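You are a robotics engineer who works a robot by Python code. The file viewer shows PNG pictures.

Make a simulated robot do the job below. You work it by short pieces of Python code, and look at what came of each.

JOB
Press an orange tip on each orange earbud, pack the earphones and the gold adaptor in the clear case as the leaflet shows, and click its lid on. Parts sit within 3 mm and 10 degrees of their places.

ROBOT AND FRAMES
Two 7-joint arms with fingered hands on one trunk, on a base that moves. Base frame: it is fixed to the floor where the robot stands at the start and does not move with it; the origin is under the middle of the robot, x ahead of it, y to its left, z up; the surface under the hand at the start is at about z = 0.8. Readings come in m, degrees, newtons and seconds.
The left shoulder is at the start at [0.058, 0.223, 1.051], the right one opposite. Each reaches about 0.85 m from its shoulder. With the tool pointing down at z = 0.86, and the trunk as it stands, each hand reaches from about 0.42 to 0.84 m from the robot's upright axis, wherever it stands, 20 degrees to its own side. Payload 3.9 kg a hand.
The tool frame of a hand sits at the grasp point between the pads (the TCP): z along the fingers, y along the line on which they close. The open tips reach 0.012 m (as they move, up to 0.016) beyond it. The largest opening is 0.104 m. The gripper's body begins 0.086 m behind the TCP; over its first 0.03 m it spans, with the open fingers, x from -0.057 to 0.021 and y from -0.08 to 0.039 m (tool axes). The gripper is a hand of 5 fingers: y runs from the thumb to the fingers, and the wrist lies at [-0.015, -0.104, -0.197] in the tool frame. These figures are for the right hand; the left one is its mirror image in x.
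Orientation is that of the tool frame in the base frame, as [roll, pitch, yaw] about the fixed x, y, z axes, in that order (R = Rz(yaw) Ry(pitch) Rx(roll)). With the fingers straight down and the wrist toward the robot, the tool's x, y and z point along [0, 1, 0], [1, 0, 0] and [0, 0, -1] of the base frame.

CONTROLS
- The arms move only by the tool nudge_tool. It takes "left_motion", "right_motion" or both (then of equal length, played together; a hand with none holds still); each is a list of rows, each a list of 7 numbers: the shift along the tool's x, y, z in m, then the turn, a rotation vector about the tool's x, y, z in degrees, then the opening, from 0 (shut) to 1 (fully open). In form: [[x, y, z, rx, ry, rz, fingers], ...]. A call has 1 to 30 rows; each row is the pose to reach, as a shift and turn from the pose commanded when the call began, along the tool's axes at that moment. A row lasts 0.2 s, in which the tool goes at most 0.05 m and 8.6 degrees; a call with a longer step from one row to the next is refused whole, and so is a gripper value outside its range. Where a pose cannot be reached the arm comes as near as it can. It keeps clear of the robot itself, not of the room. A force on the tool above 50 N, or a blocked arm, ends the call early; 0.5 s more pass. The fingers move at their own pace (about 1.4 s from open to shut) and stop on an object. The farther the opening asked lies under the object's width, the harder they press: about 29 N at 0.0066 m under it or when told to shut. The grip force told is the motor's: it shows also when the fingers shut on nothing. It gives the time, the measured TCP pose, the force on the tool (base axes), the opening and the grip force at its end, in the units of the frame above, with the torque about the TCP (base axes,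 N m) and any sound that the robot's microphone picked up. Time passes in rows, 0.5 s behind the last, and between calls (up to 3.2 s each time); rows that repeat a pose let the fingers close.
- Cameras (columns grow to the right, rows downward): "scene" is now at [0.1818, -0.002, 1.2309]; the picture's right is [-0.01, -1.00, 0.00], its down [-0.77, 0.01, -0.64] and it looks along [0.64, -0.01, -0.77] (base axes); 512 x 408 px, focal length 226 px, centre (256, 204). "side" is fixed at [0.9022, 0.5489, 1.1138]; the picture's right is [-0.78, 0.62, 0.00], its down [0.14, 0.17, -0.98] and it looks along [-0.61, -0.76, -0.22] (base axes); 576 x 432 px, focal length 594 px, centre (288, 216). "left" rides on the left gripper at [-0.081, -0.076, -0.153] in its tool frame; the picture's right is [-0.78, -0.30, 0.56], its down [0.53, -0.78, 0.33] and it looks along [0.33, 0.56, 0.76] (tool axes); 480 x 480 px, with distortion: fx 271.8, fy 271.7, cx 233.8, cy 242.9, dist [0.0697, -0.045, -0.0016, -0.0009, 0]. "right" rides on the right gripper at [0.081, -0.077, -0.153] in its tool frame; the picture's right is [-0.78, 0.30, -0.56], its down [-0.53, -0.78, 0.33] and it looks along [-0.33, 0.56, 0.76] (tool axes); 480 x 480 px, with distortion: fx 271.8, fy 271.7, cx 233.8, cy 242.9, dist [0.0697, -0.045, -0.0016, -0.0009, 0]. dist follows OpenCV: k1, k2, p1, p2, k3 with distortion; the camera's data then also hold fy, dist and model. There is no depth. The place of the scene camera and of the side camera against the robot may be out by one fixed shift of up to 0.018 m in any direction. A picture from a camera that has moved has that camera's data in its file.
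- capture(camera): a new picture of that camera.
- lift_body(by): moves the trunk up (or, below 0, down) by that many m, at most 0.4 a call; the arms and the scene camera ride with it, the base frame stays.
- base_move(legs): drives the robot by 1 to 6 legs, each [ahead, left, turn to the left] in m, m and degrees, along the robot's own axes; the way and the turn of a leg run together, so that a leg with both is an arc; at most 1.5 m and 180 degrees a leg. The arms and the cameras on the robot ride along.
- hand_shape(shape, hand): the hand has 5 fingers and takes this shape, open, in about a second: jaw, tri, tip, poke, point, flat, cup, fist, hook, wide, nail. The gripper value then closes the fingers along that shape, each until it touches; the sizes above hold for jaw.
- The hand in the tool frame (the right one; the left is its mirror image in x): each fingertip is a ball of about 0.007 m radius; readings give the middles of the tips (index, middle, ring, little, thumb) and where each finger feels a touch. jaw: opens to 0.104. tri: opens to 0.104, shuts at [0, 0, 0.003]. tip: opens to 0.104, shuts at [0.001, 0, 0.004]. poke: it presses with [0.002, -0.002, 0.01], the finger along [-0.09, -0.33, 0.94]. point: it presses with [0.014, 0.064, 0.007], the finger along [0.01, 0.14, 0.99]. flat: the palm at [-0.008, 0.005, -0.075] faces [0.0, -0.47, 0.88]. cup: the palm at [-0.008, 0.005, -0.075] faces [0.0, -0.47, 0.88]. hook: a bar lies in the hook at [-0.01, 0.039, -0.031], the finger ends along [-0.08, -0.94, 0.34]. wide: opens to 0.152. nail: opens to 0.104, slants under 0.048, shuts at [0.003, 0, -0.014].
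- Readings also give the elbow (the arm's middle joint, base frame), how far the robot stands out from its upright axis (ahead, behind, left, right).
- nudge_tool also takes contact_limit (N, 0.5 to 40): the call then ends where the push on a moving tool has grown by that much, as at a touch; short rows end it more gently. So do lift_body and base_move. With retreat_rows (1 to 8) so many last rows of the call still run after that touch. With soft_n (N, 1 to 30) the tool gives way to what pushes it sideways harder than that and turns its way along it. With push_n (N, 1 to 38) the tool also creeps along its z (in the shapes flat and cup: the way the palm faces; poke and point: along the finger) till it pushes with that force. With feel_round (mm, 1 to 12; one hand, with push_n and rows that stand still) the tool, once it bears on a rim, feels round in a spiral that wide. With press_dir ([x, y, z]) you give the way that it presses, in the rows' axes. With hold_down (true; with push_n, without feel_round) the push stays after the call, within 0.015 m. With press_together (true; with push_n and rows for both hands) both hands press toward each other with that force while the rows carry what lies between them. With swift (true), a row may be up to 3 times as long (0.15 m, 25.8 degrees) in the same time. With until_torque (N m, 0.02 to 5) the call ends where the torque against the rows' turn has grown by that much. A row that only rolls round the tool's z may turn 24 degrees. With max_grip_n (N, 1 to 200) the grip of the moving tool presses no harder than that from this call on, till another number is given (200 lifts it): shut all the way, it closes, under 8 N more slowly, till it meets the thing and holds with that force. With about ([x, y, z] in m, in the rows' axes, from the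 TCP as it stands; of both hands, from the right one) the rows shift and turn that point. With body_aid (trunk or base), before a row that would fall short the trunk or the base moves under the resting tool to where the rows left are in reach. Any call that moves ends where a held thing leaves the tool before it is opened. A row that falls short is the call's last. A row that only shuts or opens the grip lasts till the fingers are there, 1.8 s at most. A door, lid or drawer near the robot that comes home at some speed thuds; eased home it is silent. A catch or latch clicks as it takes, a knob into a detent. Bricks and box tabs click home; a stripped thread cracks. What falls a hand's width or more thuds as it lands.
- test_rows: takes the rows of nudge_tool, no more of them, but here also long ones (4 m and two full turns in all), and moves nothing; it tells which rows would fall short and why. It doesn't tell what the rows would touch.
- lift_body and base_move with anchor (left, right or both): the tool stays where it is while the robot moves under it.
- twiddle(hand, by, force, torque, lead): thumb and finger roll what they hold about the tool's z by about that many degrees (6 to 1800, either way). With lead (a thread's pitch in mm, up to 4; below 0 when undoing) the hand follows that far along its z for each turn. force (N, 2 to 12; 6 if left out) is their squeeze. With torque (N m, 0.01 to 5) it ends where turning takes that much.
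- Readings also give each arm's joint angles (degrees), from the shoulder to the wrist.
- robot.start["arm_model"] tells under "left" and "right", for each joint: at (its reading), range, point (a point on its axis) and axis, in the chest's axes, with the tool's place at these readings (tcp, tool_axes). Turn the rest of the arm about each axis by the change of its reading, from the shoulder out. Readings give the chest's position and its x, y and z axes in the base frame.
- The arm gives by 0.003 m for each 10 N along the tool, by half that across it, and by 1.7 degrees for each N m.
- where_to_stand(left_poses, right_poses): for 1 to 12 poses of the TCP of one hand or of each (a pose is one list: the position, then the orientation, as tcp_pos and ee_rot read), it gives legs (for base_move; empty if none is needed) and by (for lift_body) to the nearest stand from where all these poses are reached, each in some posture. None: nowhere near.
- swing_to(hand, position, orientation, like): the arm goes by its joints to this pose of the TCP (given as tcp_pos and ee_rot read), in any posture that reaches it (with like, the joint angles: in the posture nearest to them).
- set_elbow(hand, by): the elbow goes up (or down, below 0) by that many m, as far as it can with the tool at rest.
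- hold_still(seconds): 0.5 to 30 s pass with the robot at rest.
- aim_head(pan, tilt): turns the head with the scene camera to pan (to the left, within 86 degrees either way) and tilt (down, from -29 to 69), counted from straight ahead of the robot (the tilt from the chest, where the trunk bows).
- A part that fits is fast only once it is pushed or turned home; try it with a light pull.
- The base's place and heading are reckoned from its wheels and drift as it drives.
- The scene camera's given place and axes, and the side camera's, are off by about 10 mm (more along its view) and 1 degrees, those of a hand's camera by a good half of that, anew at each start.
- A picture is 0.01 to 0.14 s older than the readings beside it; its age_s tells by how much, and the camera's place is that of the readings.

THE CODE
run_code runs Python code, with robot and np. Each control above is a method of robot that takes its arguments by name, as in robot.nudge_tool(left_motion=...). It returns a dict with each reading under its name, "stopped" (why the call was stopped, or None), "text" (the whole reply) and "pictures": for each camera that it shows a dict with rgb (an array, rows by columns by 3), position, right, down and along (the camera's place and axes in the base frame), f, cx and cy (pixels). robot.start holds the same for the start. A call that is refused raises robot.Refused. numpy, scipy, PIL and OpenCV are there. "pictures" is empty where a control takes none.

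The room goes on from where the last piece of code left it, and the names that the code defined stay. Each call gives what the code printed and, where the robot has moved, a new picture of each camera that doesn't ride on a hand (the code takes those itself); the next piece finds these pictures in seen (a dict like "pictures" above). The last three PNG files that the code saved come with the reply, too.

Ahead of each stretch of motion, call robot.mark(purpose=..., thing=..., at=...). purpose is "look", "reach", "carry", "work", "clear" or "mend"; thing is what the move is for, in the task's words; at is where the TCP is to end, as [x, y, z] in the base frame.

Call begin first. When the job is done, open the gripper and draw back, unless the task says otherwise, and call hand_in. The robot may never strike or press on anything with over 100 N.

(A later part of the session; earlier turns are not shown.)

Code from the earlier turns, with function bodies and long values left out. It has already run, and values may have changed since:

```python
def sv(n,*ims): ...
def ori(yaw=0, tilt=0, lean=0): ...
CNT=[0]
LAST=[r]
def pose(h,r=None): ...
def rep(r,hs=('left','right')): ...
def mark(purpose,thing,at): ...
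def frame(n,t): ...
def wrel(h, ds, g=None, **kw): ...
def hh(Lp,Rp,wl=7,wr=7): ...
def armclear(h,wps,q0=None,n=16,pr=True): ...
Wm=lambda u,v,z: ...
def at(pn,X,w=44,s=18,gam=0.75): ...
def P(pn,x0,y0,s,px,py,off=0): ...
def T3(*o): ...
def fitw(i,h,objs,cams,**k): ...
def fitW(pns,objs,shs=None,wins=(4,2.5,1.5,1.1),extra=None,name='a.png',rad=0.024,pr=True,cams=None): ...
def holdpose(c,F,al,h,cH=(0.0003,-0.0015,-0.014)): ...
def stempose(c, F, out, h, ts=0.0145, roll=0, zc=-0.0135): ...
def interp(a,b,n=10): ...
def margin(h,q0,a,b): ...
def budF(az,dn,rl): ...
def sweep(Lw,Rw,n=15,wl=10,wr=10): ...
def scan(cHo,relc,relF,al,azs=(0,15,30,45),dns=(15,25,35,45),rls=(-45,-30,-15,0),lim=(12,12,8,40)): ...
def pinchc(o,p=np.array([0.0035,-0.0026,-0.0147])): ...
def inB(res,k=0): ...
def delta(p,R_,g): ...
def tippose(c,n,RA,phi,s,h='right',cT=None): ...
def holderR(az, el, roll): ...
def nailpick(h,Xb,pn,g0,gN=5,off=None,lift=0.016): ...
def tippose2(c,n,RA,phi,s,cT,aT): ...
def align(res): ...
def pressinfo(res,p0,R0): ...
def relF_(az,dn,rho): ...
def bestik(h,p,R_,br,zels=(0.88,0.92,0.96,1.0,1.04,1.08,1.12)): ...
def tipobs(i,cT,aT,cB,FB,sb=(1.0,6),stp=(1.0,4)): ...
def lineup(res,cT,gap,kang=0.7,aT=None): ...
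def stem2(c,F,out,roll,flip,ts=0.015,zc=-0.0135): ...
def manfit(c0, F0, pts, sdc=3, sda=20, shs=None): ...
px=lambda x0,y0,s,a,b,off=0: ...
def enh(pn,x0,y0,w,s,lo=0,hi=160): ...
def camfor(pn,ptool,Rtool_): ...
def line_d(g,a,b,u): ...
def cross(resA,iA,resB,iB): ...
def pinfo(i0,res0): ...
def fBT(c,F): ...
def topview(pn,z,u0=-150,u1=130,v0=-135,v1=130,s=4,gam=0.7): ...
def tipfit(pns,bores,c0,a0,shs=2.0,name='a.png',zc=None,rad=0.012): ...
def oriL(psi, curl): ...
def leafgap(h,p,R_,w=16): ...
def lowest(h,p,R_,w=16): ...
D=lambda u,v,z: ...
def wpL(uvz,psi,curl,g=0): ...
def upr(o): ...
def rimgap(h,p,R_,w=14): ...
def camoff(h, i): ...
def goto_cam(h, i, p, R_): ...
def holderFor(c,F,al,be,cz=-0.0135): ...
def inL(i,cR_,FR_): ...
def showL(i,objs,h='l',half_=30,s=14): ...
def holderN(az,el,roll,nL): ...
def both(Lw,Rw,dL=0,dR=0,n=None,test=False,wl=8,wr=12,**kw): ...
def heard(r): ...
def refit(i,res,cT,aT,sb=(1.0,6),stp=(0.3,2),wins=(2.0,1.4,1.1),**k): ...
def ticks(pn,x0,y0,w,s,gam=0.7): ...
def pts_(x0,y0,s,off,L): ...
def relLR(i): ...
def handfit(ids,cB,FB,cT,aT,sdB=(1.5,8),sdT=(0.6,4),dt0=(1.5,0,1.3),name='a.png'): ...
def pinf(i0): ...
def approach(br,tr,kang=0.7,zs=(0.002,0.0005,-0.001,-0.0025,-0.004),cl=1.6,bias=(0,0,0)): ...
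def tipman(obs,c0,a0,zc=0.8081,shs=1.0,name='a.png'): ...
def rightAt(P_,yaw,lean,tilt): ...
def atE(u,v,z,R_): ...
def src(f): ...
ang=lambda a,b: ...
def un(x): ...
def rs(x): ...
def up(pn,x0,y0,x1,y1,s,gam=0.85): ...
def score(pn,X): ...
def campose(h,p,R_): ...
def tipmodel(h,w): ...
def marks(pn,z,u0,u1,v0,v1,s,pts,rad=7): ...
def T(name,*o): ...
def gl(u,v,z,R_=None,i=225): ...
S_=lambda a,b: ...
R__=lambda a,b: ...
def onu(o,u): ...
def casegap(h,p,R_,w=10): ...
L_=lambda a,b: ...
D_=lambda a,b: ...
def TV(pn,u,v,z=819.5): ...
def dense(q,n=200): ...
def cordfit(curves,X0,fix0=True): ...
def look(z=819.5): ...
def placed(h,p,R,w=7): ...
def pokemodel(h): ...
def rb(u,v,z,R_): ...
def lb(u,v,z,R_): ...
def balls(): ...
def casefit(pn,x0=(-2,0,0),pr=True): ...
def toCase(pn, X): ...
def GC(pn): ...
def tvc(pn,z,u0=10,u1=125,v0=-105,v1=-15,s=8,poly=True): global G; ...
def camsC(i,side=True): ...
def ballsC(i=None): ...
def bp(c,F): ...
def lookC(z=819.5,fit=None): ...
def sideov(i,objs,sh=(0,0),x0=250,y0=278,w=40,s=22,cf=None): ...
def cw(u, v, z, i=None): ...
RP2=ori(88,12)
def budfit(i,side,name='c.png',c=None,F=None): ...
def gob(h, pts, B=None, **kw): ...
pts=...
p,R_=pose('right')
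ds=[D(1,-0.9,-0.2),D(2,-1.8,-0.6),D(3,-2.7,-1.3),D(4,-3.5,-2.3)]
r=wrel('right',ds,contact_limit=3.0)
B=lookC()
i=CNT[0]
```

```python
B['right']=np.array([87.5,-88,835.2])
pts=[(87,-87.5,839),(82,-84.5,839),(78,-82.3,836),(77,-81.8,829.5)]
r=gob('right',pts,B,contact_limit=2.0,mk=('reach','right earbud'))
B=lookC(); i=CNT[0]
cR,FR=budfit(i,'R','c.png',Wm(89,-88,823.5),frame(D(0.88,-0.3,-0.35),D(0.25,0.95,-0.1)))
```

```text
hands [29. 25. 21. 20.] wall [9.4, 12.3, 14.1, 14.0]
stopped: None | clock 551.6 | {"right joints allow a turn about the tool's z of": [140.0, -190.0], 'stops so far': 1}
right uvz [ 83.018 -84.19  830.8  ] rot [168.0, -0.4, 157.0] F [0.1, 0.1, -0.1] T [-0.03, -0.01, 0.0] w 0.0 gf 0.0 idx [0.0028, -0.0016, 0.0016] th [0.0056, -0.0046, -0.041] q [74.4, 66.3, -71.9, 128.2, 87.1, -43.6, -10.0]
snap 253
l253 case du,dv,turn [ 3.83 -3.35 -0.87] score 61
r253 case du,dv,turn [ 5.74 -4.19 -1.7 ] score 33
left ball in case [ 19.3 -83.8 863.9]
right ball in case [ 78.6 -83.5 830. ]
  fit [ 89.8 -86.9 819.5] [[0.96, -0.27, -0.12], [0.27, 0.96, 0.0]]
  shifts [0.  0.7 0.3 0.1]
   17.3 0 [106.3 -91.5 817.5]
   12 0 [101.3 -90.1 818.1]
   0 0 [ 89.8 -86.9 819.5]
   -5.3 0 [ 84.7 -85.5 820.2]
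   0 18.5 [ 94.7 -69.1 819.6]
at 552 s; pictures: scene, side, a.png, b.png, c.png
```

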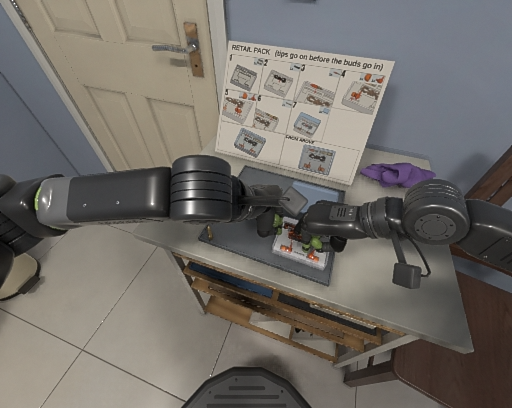

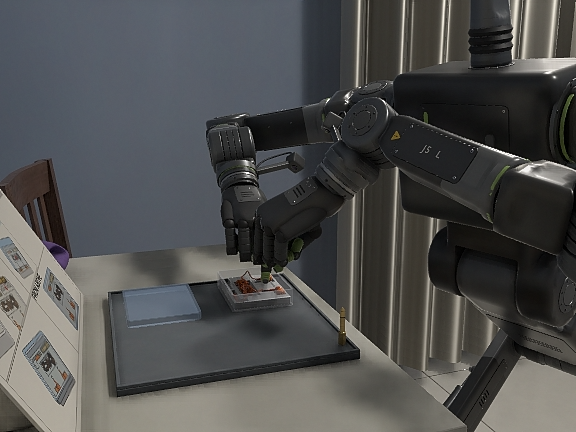

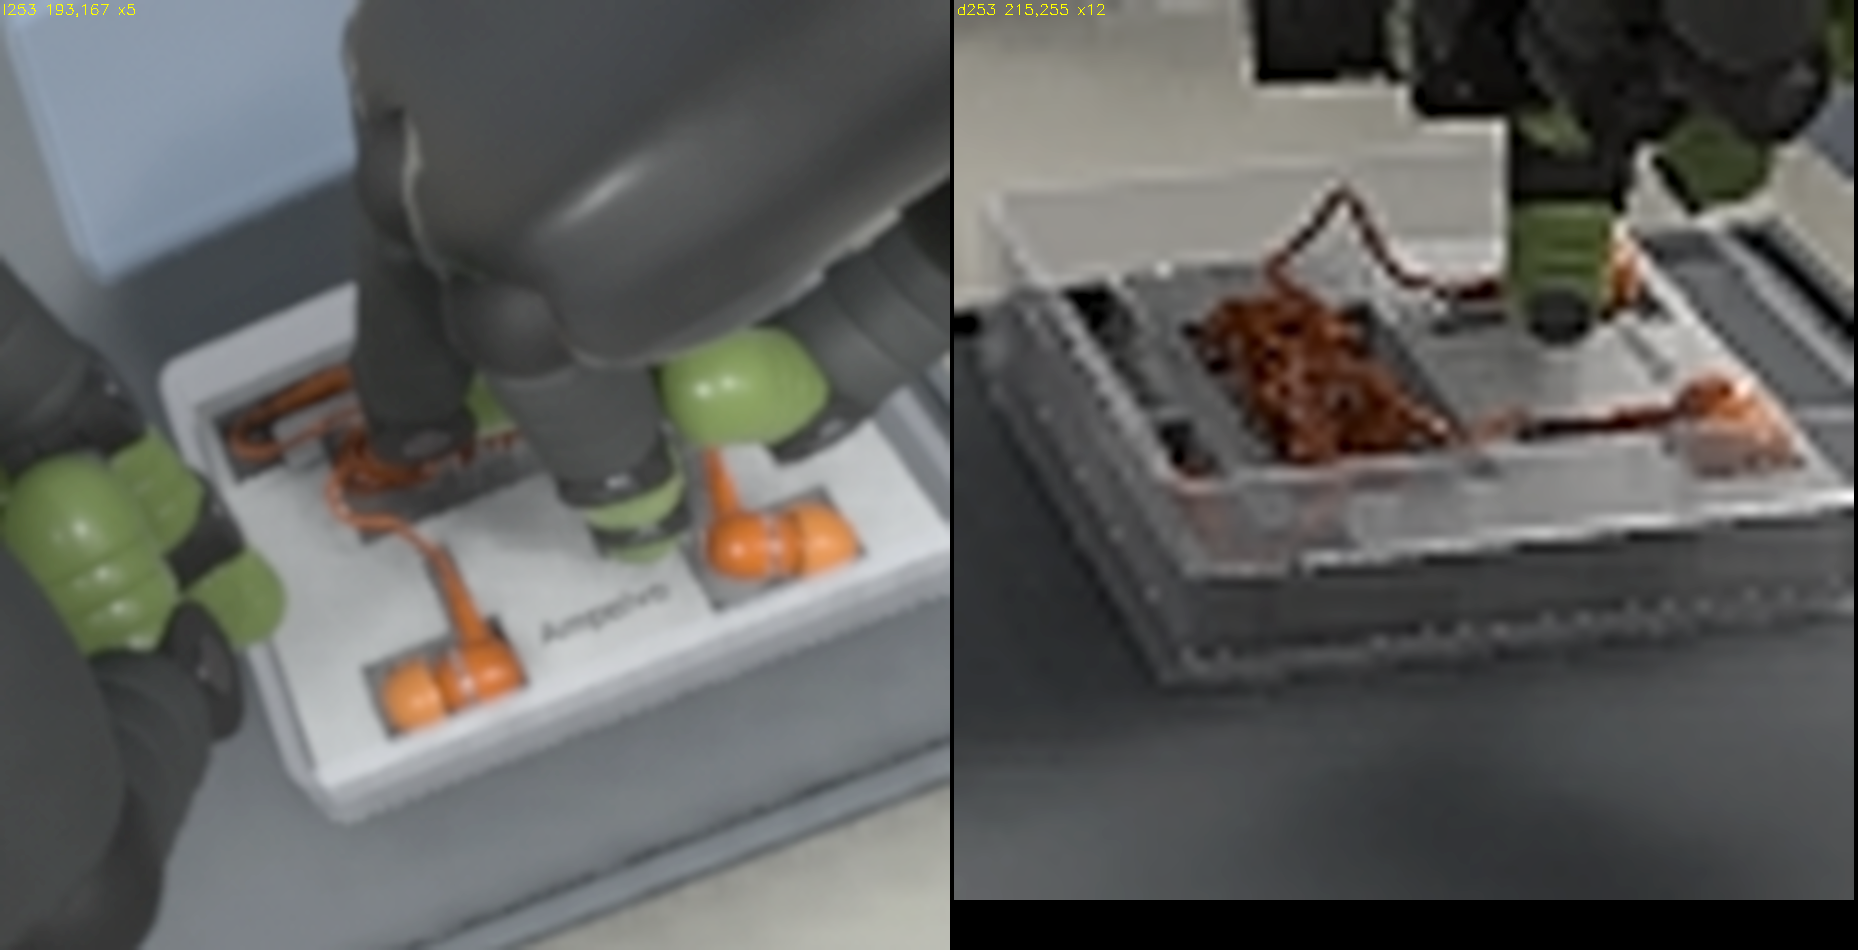

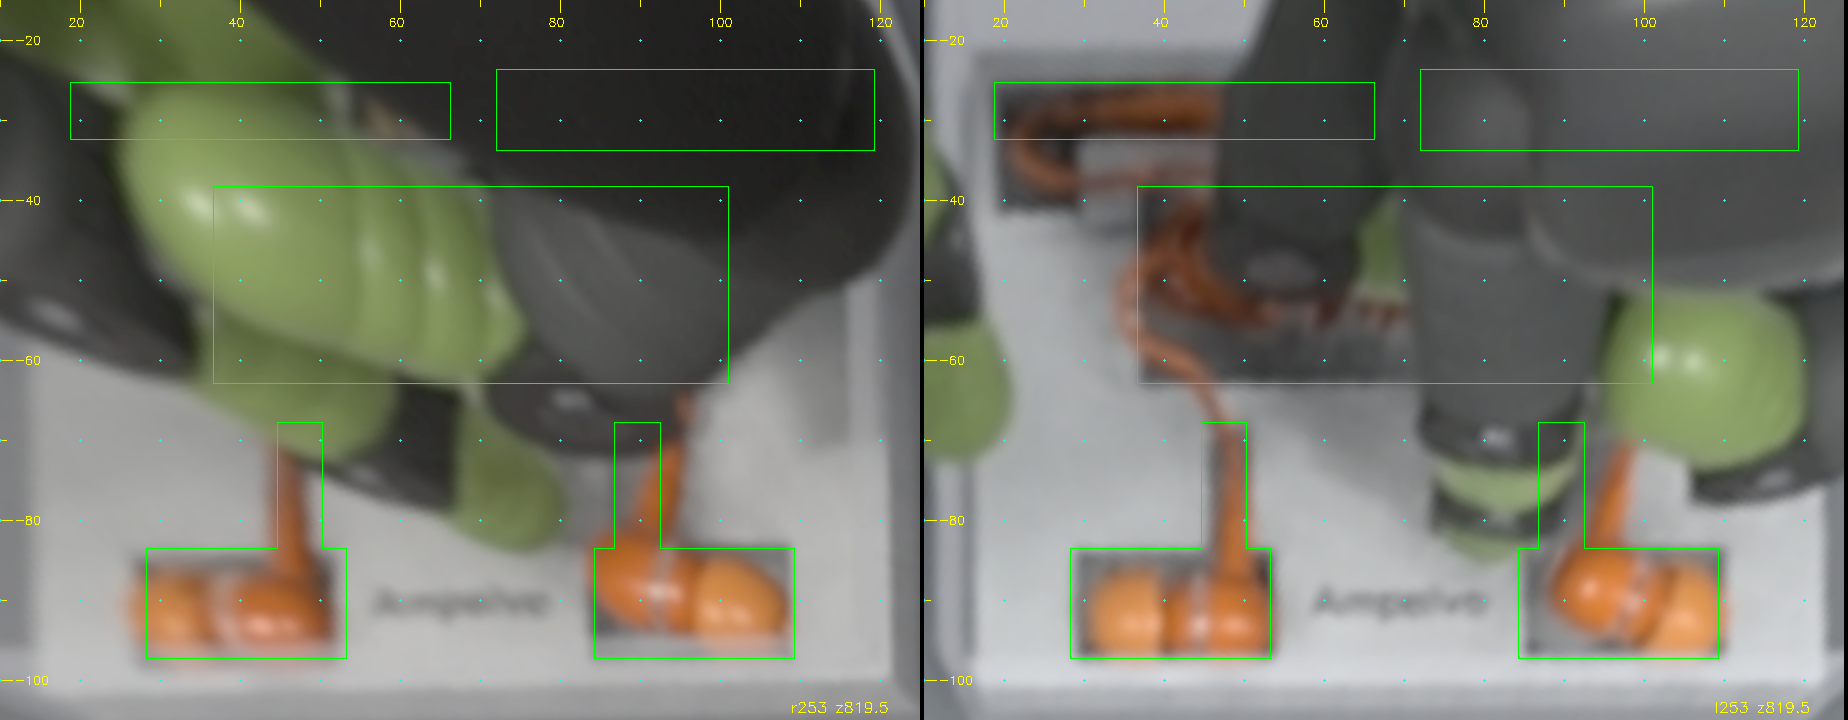

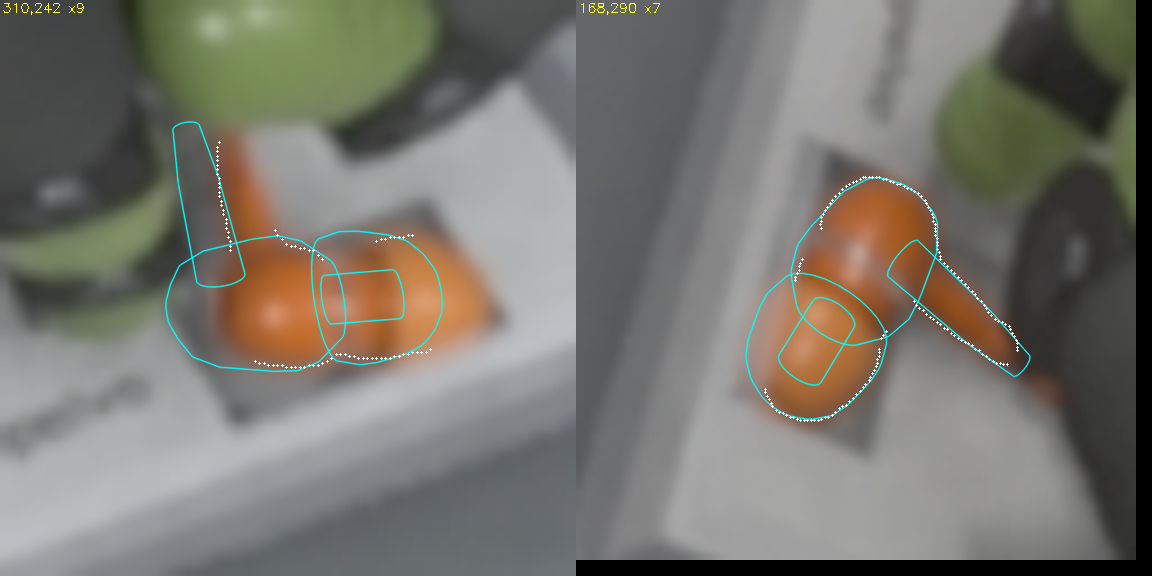

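```python
cR,FR=budfit(i,'R','c.png',Wm(92.3,-89,822.5),frame(D(0.93,-0.22,-0.27),D(0.22,0.97,-0.05)))
OFFC=D(4.5,-3.5,0)
res=[]
for ly in (0,20,35):
 for lt in (-18,-28):
  for ry in (60,75,88):
   for rt in (20,30):
    RLx=ori(ly,lt); RRx=ori(ry,rt); a=lb(89.5,-91,832,RLx); b=rb(94,-67,827.5,RRx)
    g=hh(a[:2],b[:2])[0]; res.append((float(g[0]),g[1],ly,lt,ry,rt,casegap('left',a[0],RLx)[0],casegap('right',b[0],RRx)[0],casegap('right',b[0]+D(11,0,0),RRx)[0]))
for x in sorted(res,reverse=True)[:18]: print(x)
```

```text
fit [ 90.4 -87.5 820.5] [[0.95, -0.23, -0.22], [0.22, 0.97, -0.09]]
  shifts [-4.1  0.7  0.1  0.4]
   17.3 0 [106.8 -91.6 816.7]
   12 0 [101.7 -90.4 817.9]
   0 0 [ 90.4 -87.5 820.5]
   -5.3 0 [ 85.3 -86.3 821.7]
   0 18.5 [ 94.4 -69.6 818.8]
(10.4, 'Lindex-Rindex', 35, -28, 60, 30, 2.6, 4.0, 7.7)
(10.0, 'Lindex-Rindex', 35, -18, 60, 30, 2.6, 4.0, 7.7)
(10.0, 'Lindex-Rindex', 20, -28, 60, 30, 2.6, 4.0, 7.7)
(9.8, 'Lindex-Rindex', 35, -28, 75, 30, 2.6, 2.6, 7.9)
(9.8, 'Lindex-Rindex', 35, -28, 60, 20, 2.6, 9.0, 9.2)
(9.6, 'Lindex-Rindex', 0, -28, 60, 30, 2.6, 4.0, 7.7)
(9.4, 'Lindex-Rindex', 20, -18, 60, 30, 2.6, 4.0, 7.7)
(9.2, 'Lindex-Rindex', 20, -28, 75, 30, 2.6, 2.6, 7.9)
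(9.1, 'Lindex-Rindex', 35, -18, 75, 30, 2.6, 2.6, 7.9)
(9.1, 'Lindex-Rindex', 35, -28, 88, 30, 2.6, 2.2, 8.0)
(9.0, 'Lindex-Rindex', 20, -28, 60, 20, 2.6, 9.0, 9.2)
(8.9, 'Lindex-Rindex', 35, -18, 60, 20, 2.6, 9.0, 9.2)
(8.7, 'Lindex-Rindex', 35, -28, 75, 20, 2.6, 7.8, 9.4)
(8.4, 'Lindex-Rindex', 20, -28, 88, 30, 2.6, 2.2, 8.0)
(8.4, 'Lindex-Rindex', 0, -28, 75, 30, 2.6, 2.6, 7.9)
(8.2, 'Lindex-Rindex', 35, -18, 88, 30, 2.6, 2.2, 8.0)
(8.2, 'Lindex-Rindex', 0, -18, 60, 30, 2.6, 4.0, 7.7)
(8.1, 'Lindex-Rindex', 20, -18, 75, 30, 2.6, 2.6, 7.9)
at 552 s; pictures: c.png
```

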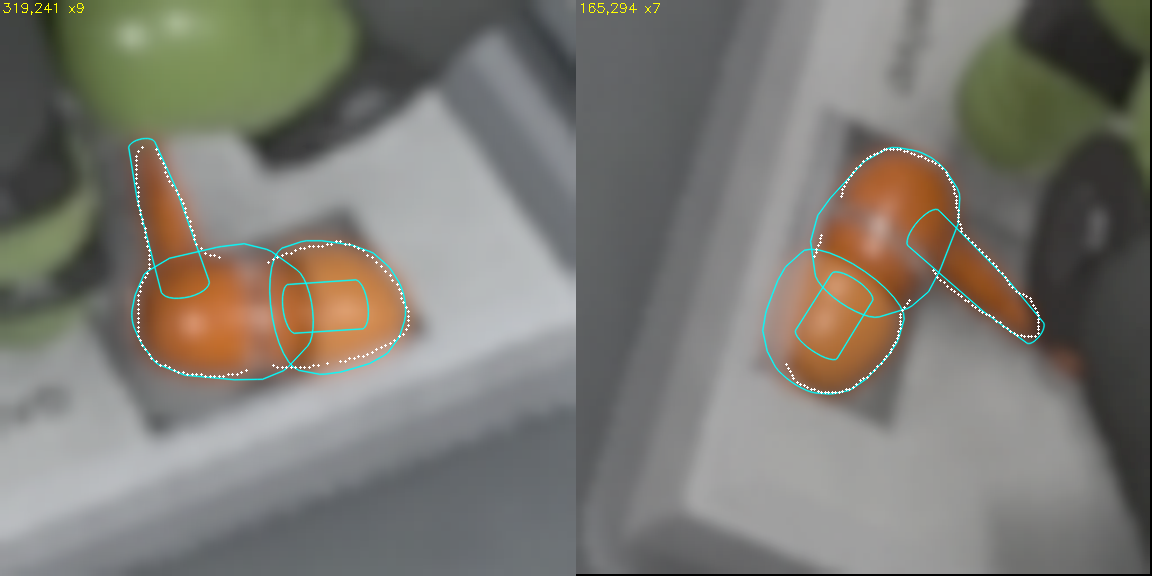

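```python
_cf_src=src(casefit)
TURN={'l':-0.5,'r':-0.2}
exec(_cf_src.replace("return -(w*np.tanh((f(gr,a)-f(gr,b))/35)).sum()","return -(w*np.tanh((f(gr,a)-f(gr,b))/35)).sum()+4*(x[2]-TURN[pn[0]])**2"),globals())
def budfit(i,side,name='c.png',c=None,F=None,sh=0.08):
    if c is None: c,F=(Wm(47.5,-90.5,820),frame(D(-1,0,0.0),D(0,1,0.05))) if side=='L' else (Wm(90,-90.5,820),frame(D(1,0,0.0),D(0,1,0.05)))
    o=fitW(['l%d'%i,'r%d'%i],[(fBT,c,F,3,20)],cams=camsC(i,False),shs=[sh,sh],name=name); bp(*o[0]); return o[0]
casefit('l253',(3.8,-3.3,0)); casefit('r253',(5,-4,0))
cR,FR=budfit(i,'R','c.png',Wm(92.3,-89,822.5),frame(D(0.93,-0.22,-0.27),D(0.22,0.97,-0.05)))
RL2=ori(20,-24); RP3=ori(66,24)
pl,_=pose('left'); pr_,_=pose('right')
Rw=[(pr_+D(0,0,13),RP2,1.0),rb(*cw(95,-74,847),ori(76,19)),rb(*cw(108,-67,843),RP3)]
Lw=[lb(*cw(60,-90,858),ori(10,-21)),lb(*cw(91.5,-90,843),RL2)]
armclear('right',Rw+[rb(*cw(94,-67,827),RP3)]); armclear('left',Lw+[lb(*cw(89,-90,831),RL2)])
both(Lw,Rw,dL=2,n=9,test=True)
```

```text
l253 case du,dv,turn [ 3.69 -3.22 -0.54] score 61
r253 case du,dv,turn [ 4.96 -3.54 -0.48] score 32
  fit [ 92.4 -89.7 822.8] [[0.96, -0.26, 0.1], [0.26, 0.97, 0.01]]
  shifts [-0.  0.  0.  0.]
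   17.3 0 [109.1 -94.1 824.7]
   12 0 [104.  -92.7 824.1]
   0 0 [ 92.4 -89.7 822.8]
   -5.3 0 [ 87.4 -88.3 822.3]
   0 18.5 [ 97.2 -71.8 823.1]
right forearm-table min 118 (row 15) end 118 | margin min 10 end 11 | elbow z end 1.006 [ 65.  77. -72. 133.  69. -24.  17.]
left forearm-table min 110 (row 15) end 110 | margin min 22 end 24 | elbow z end 0.955 [ 82.   9. -80. 116.  44. -90. 107.]
9 hands [20, 25, 25, 24, 23, 23, 19, 16, 14] Lindex-Rindex
env [-1, 1, 3, 4, 6, 5, 4, 3, 2]
every row is in reach
at 552 s; pictures: scene, side, c.png
```

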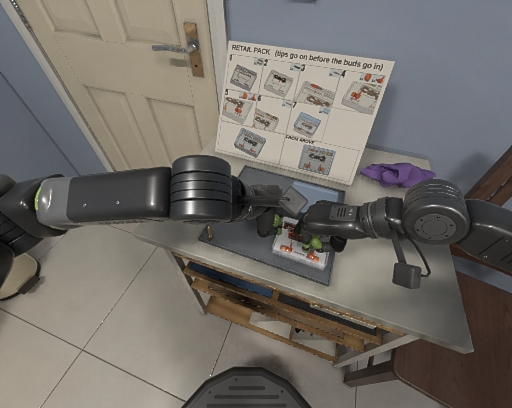

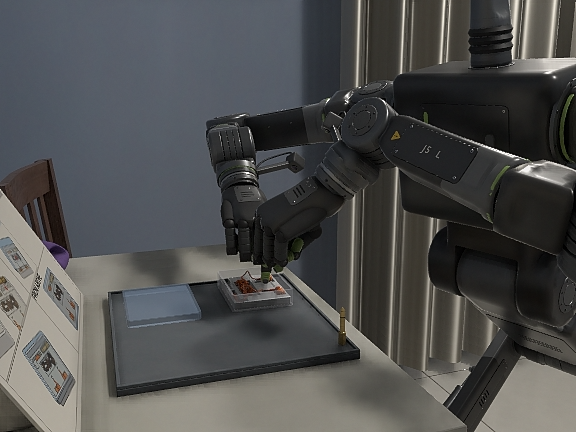

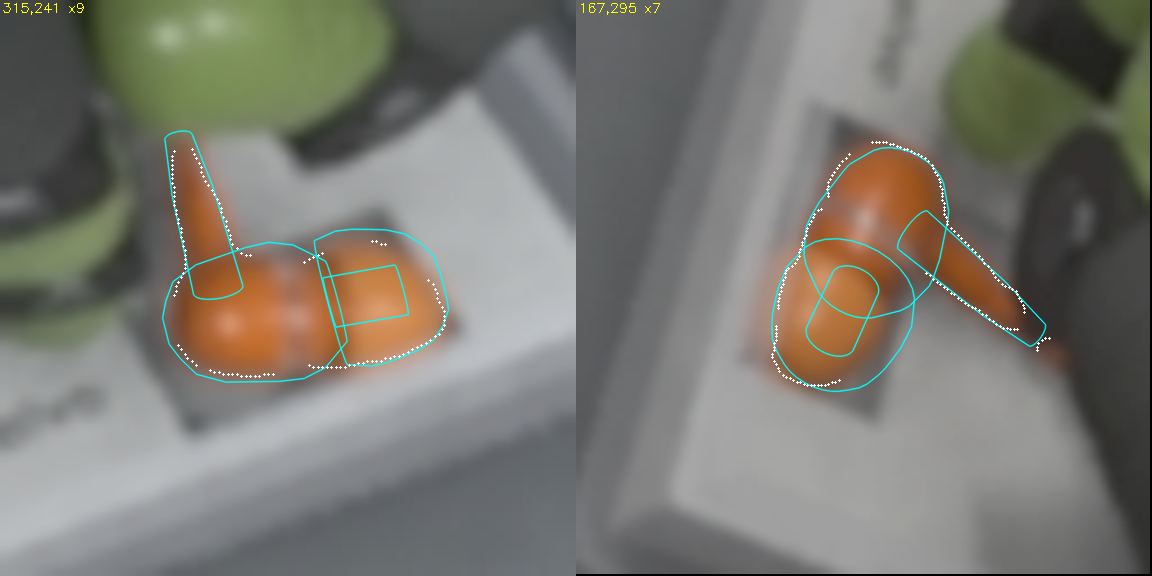

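```python
mark('reach','right earbud',Rw[-1][0])
r=both(Lw,Rw,dL=2,n=9)
B=lookC(); i=CNT[0]
sv('c.png',at('r%d'%i,Wm(100,-84,825),90,10),at('l%d'%i,Wm(100,-84,825),90,10))
```

```text
stopped: None | clock 553.9 | {"left joints allow a turn about the tool's z of": [70.0, -80.0], "right joints allow a turn about the tool's z of": [0.0, 0.0], 'stops so far': 1}
left uvz [ 93.376 -93.211 845.4  ] rot [-171.3, 22.1, 90.8] F [0.3, 0.1, 0.4] T [-0.02, -0.01, -0.01] w 0.0002 gf 0.0 idx [-0.0023, 0.0003, 0.0033] th [-0.0054, -0.0035, -0.0409] q [82.4, 8.2, -78.4, 116.1, 45.3, -91.5, 106.1]
right uvz [117.975 -68.629 844.5  ] rot [157.6, -9.7, 137.5] F [-0.4, 0.0, 0.0] T [-0.01, 0.03, 0.03] w 0.0 gf 0.1 idx [0.0028, -0.0016, 0.0016] th [0.0056, -0.0046, -0.041] q [66.4, 80.2, -70.2, 133.6, 77.6, -24.7, 10.7]
snap 254
l254 case du,dv,turn [ 6.96 -5.29 -0.43] score 64
r254 case du,dv,turn [ 5.52 -4.82 -0.3 ] score 33
left ball in case [ 91.2 -87.5 844.1]
right ball in case [110.5 -66.7 843.5]
at 554 s; pictures: scene, side, a.png, b.png, c.png
```

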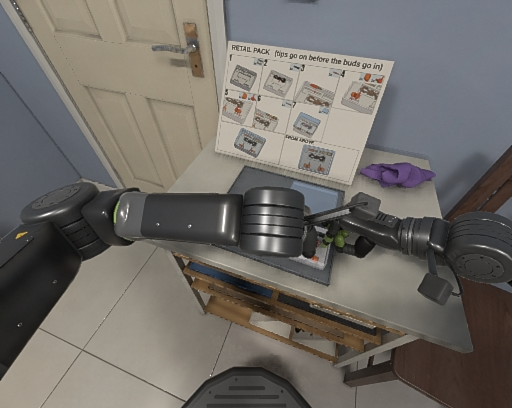

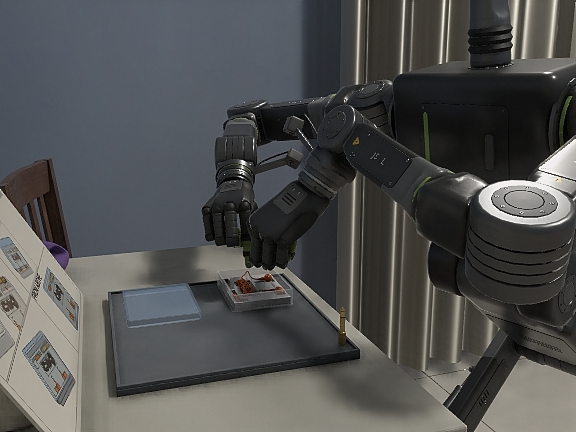

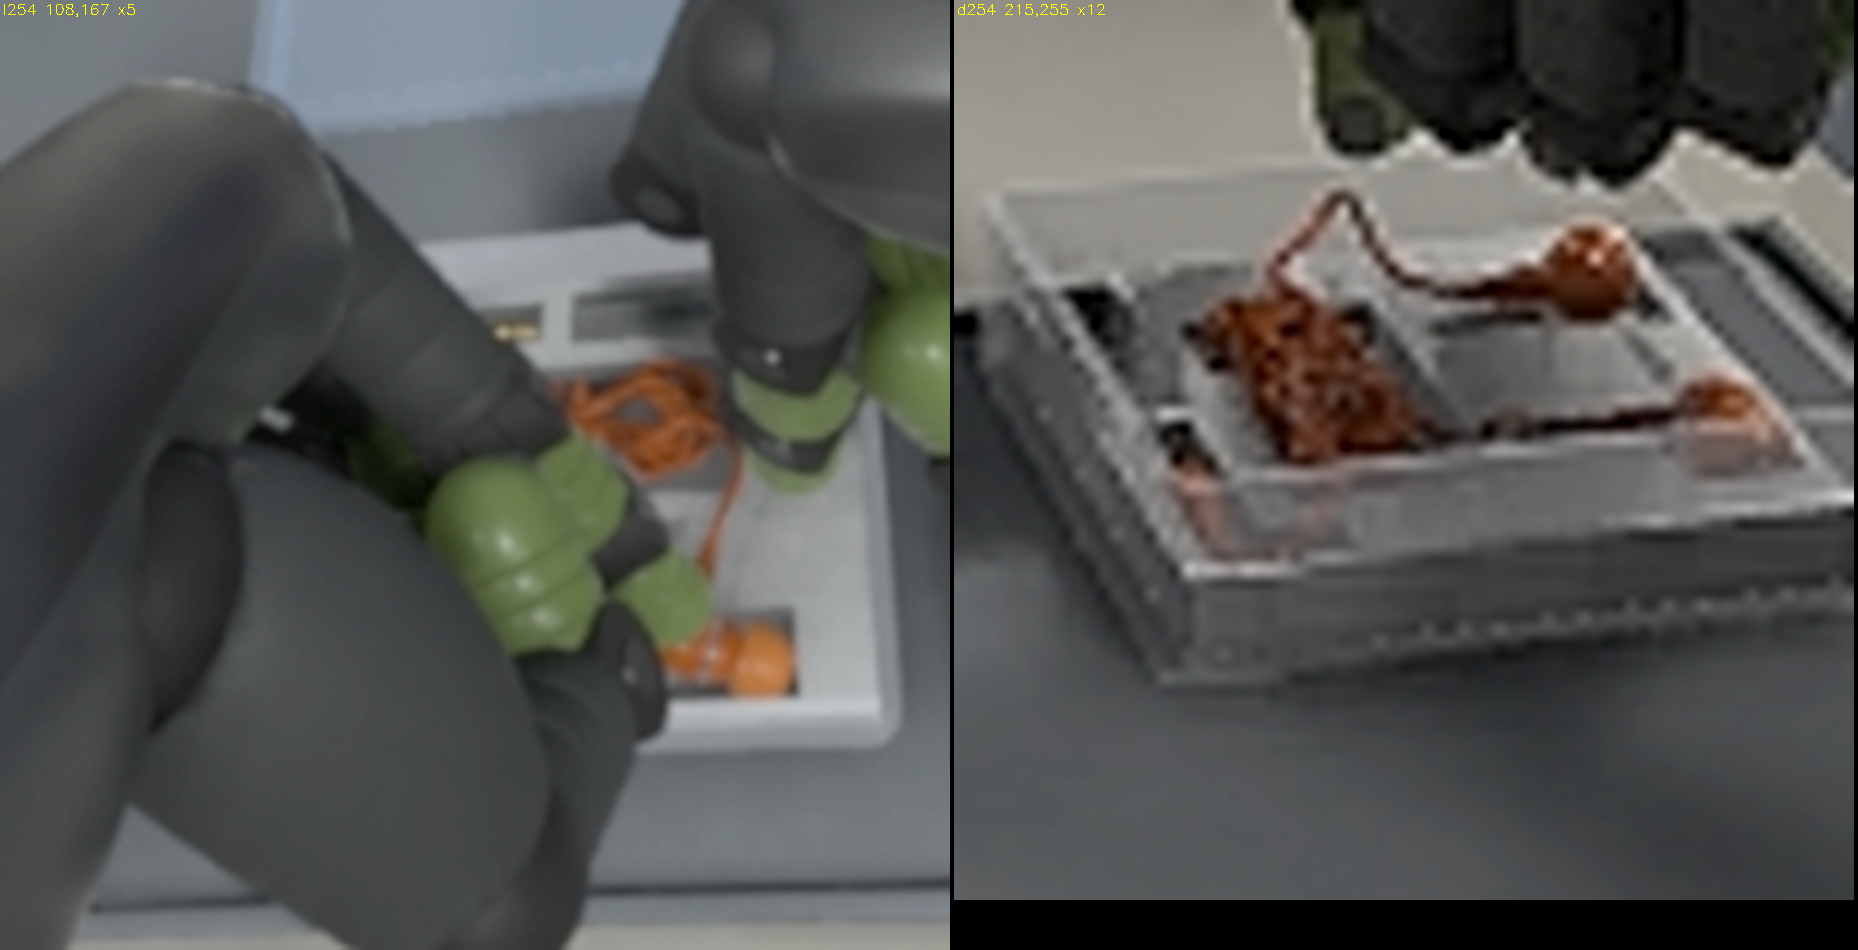

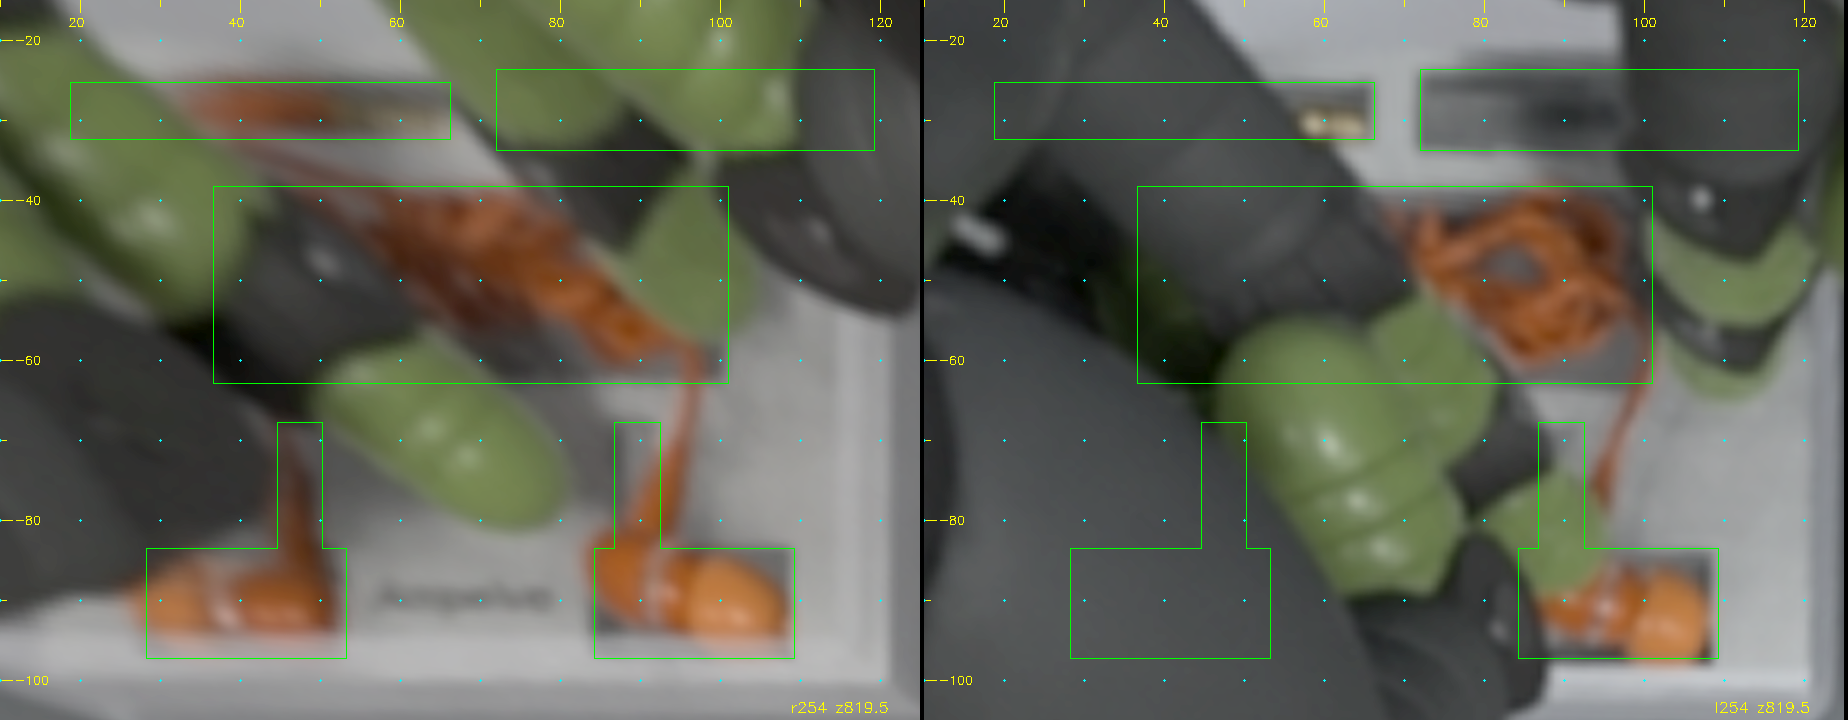

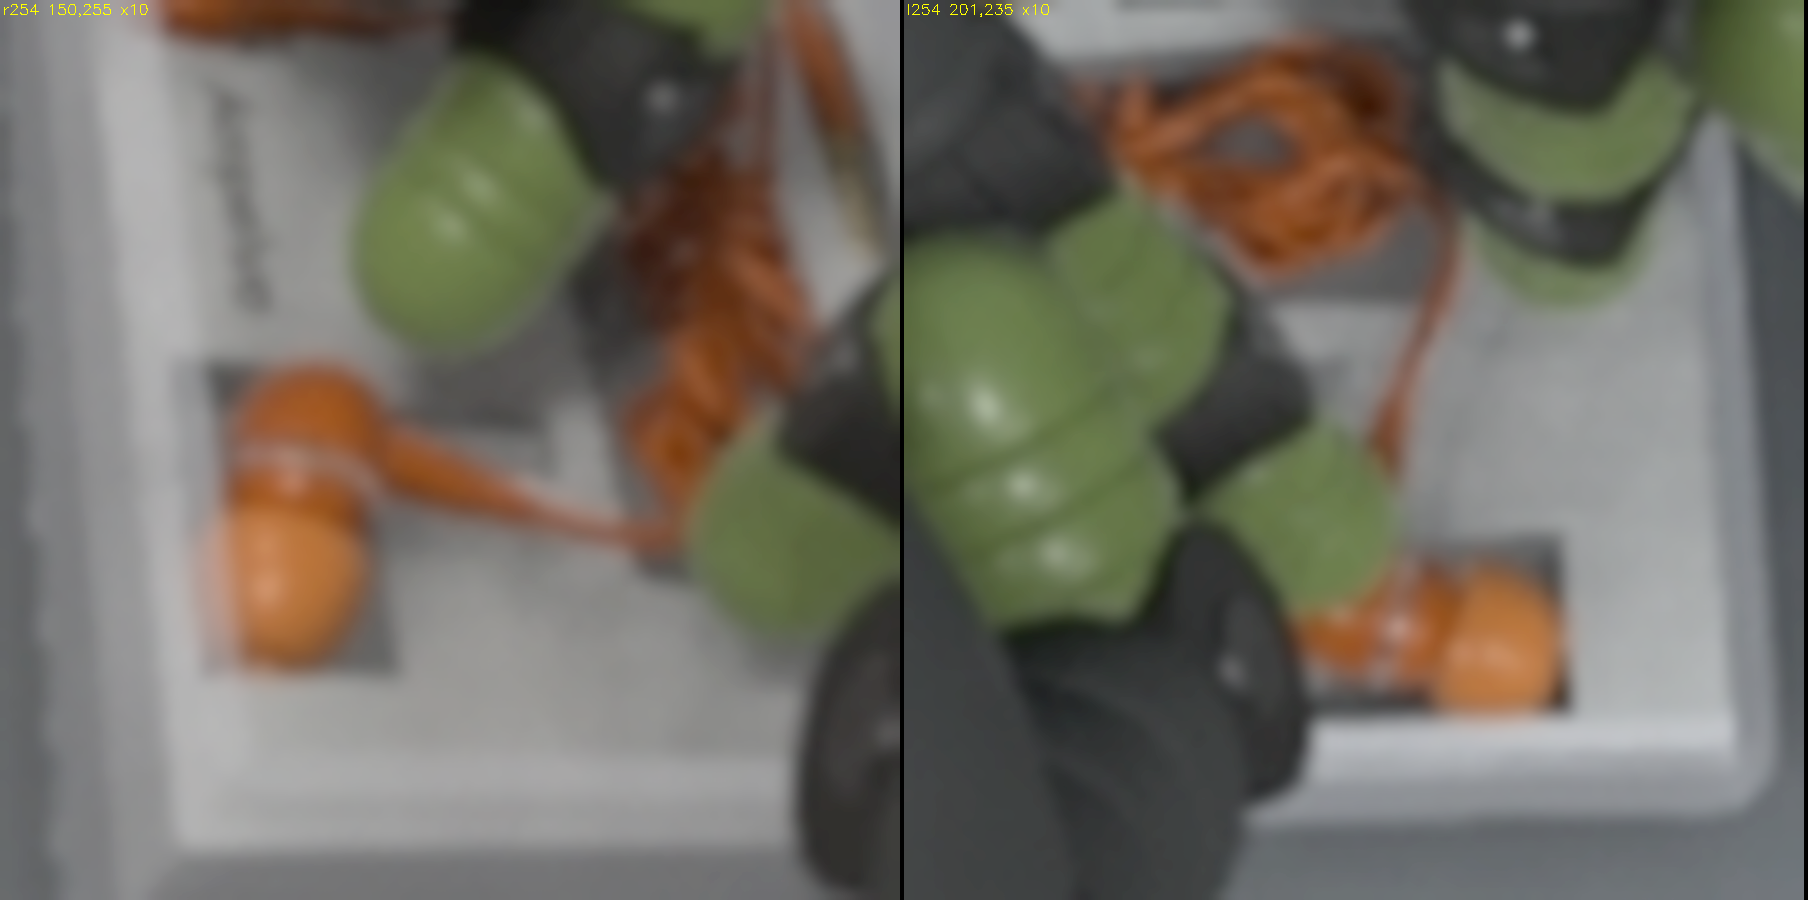

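```python
def gob2(Lp,Rp,B,**kw):
    rows={}
    for h,pts in (('left',Lp),('right',Rp)):
        p,R_=pose(h); rows[h+'_motion']=[[float(v) for v in [*(R_.T@D(*(np.array(q,float)-B[h]))),0,0,0,1.0]] for q in pts]
    g=[hh((pose('left')[0]+D(*(np.array(a,float)-B['left'])),pose('left')[1]),(pose('right')[0]+D(*(np.array(b,float)-B['right'])),pose('right')[1]))[0][0] for a,b in zip(Lp,Rp)]
    print('hands',np.round(g))
    if kw.pop('test',False): return
    if 'mk' in kw: mark(*kw.pop('mk'),pose('right')[0]+D(*(np.array(Rp[-1],float)-B['right'])))
    r=robot.nudge_tool(**rows,**kw); LAST[0]=r; rep(r); heard(r); return r
Lp=[(90.6,-89,841),(90.2,-90,838),(90,-90.2,836.3),(90,-90.2,836.3),(90,-90.2,836.3),(90,-90.2,836),(89.8,-90.3,835.5)]
Rp=[(109.5,-67,838),(108.5,-67.5,832.5),(106.5,-67.5,828.8),(103.5,-67.5,828.3),(100.5,-67.5,828.3),(98,-67.5,828.3),(96,-67.5,828.3)]
r=gob2(Lp,Rp,B,contact_limit=2.0,mk=('work','right earbud'))
B=lookC(); i=CNT[0]
sv('c.png',at('r%d'%i,Wm(100,-84,825),90,10),at('l%d'%i,Wm(100,-84,825),90,10))
```

```text
hands [15. 15. 14. 13. 11. 10.  9.]
stopped: None | clock 555.6 | {"left joints allow a turn about the tool's z of": [70.0, -80.0], "right joints allow a turn about the tool's z of": [0.0, 0.0], 'stops so far': 1}
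left uvz [ 92.894 -97.028 836.8  ] rot [-171.2, 22.1, 90.6] F [0.1, 0.4, 0.0] T [0.04, 0.02, -0.01] w 0.0002 gf 0.0 idx [-0.0022, 0.0014, 0.0024] th [-0.0054, -0.0035, -0.0409] q [82.0, 8.7, -79.9, 116.7, 44.4, -90.5, 106.9]
right uvz [101.051 -68.824 830.1  ] rot [157.8, -9.8, 137.6] F [-0.7, -1.2, 0.6] T [-0.02, -0.02, 0.02] w 0.0 gf 0.1 idx [0.0021, -0.001, 0.0032] th [0.0054, -0.0027, -0.042] q [64.3, 76.4, -70.5, 132.8, 69.4, -25.0, 16.9]
snap 255
l255 case du,dv,turn [ 5.83 -7.07 -0.95] score 26
r255 case du,dv,turn [ 6.75 -3.88 -0.31] score 19
left ball in case [ 89.4 -88.9 835.7]
right ball in case [ 93.5 -67.3 826.5]
at 556 s; pictures: scene, side, a.png, b.png, c.png
```

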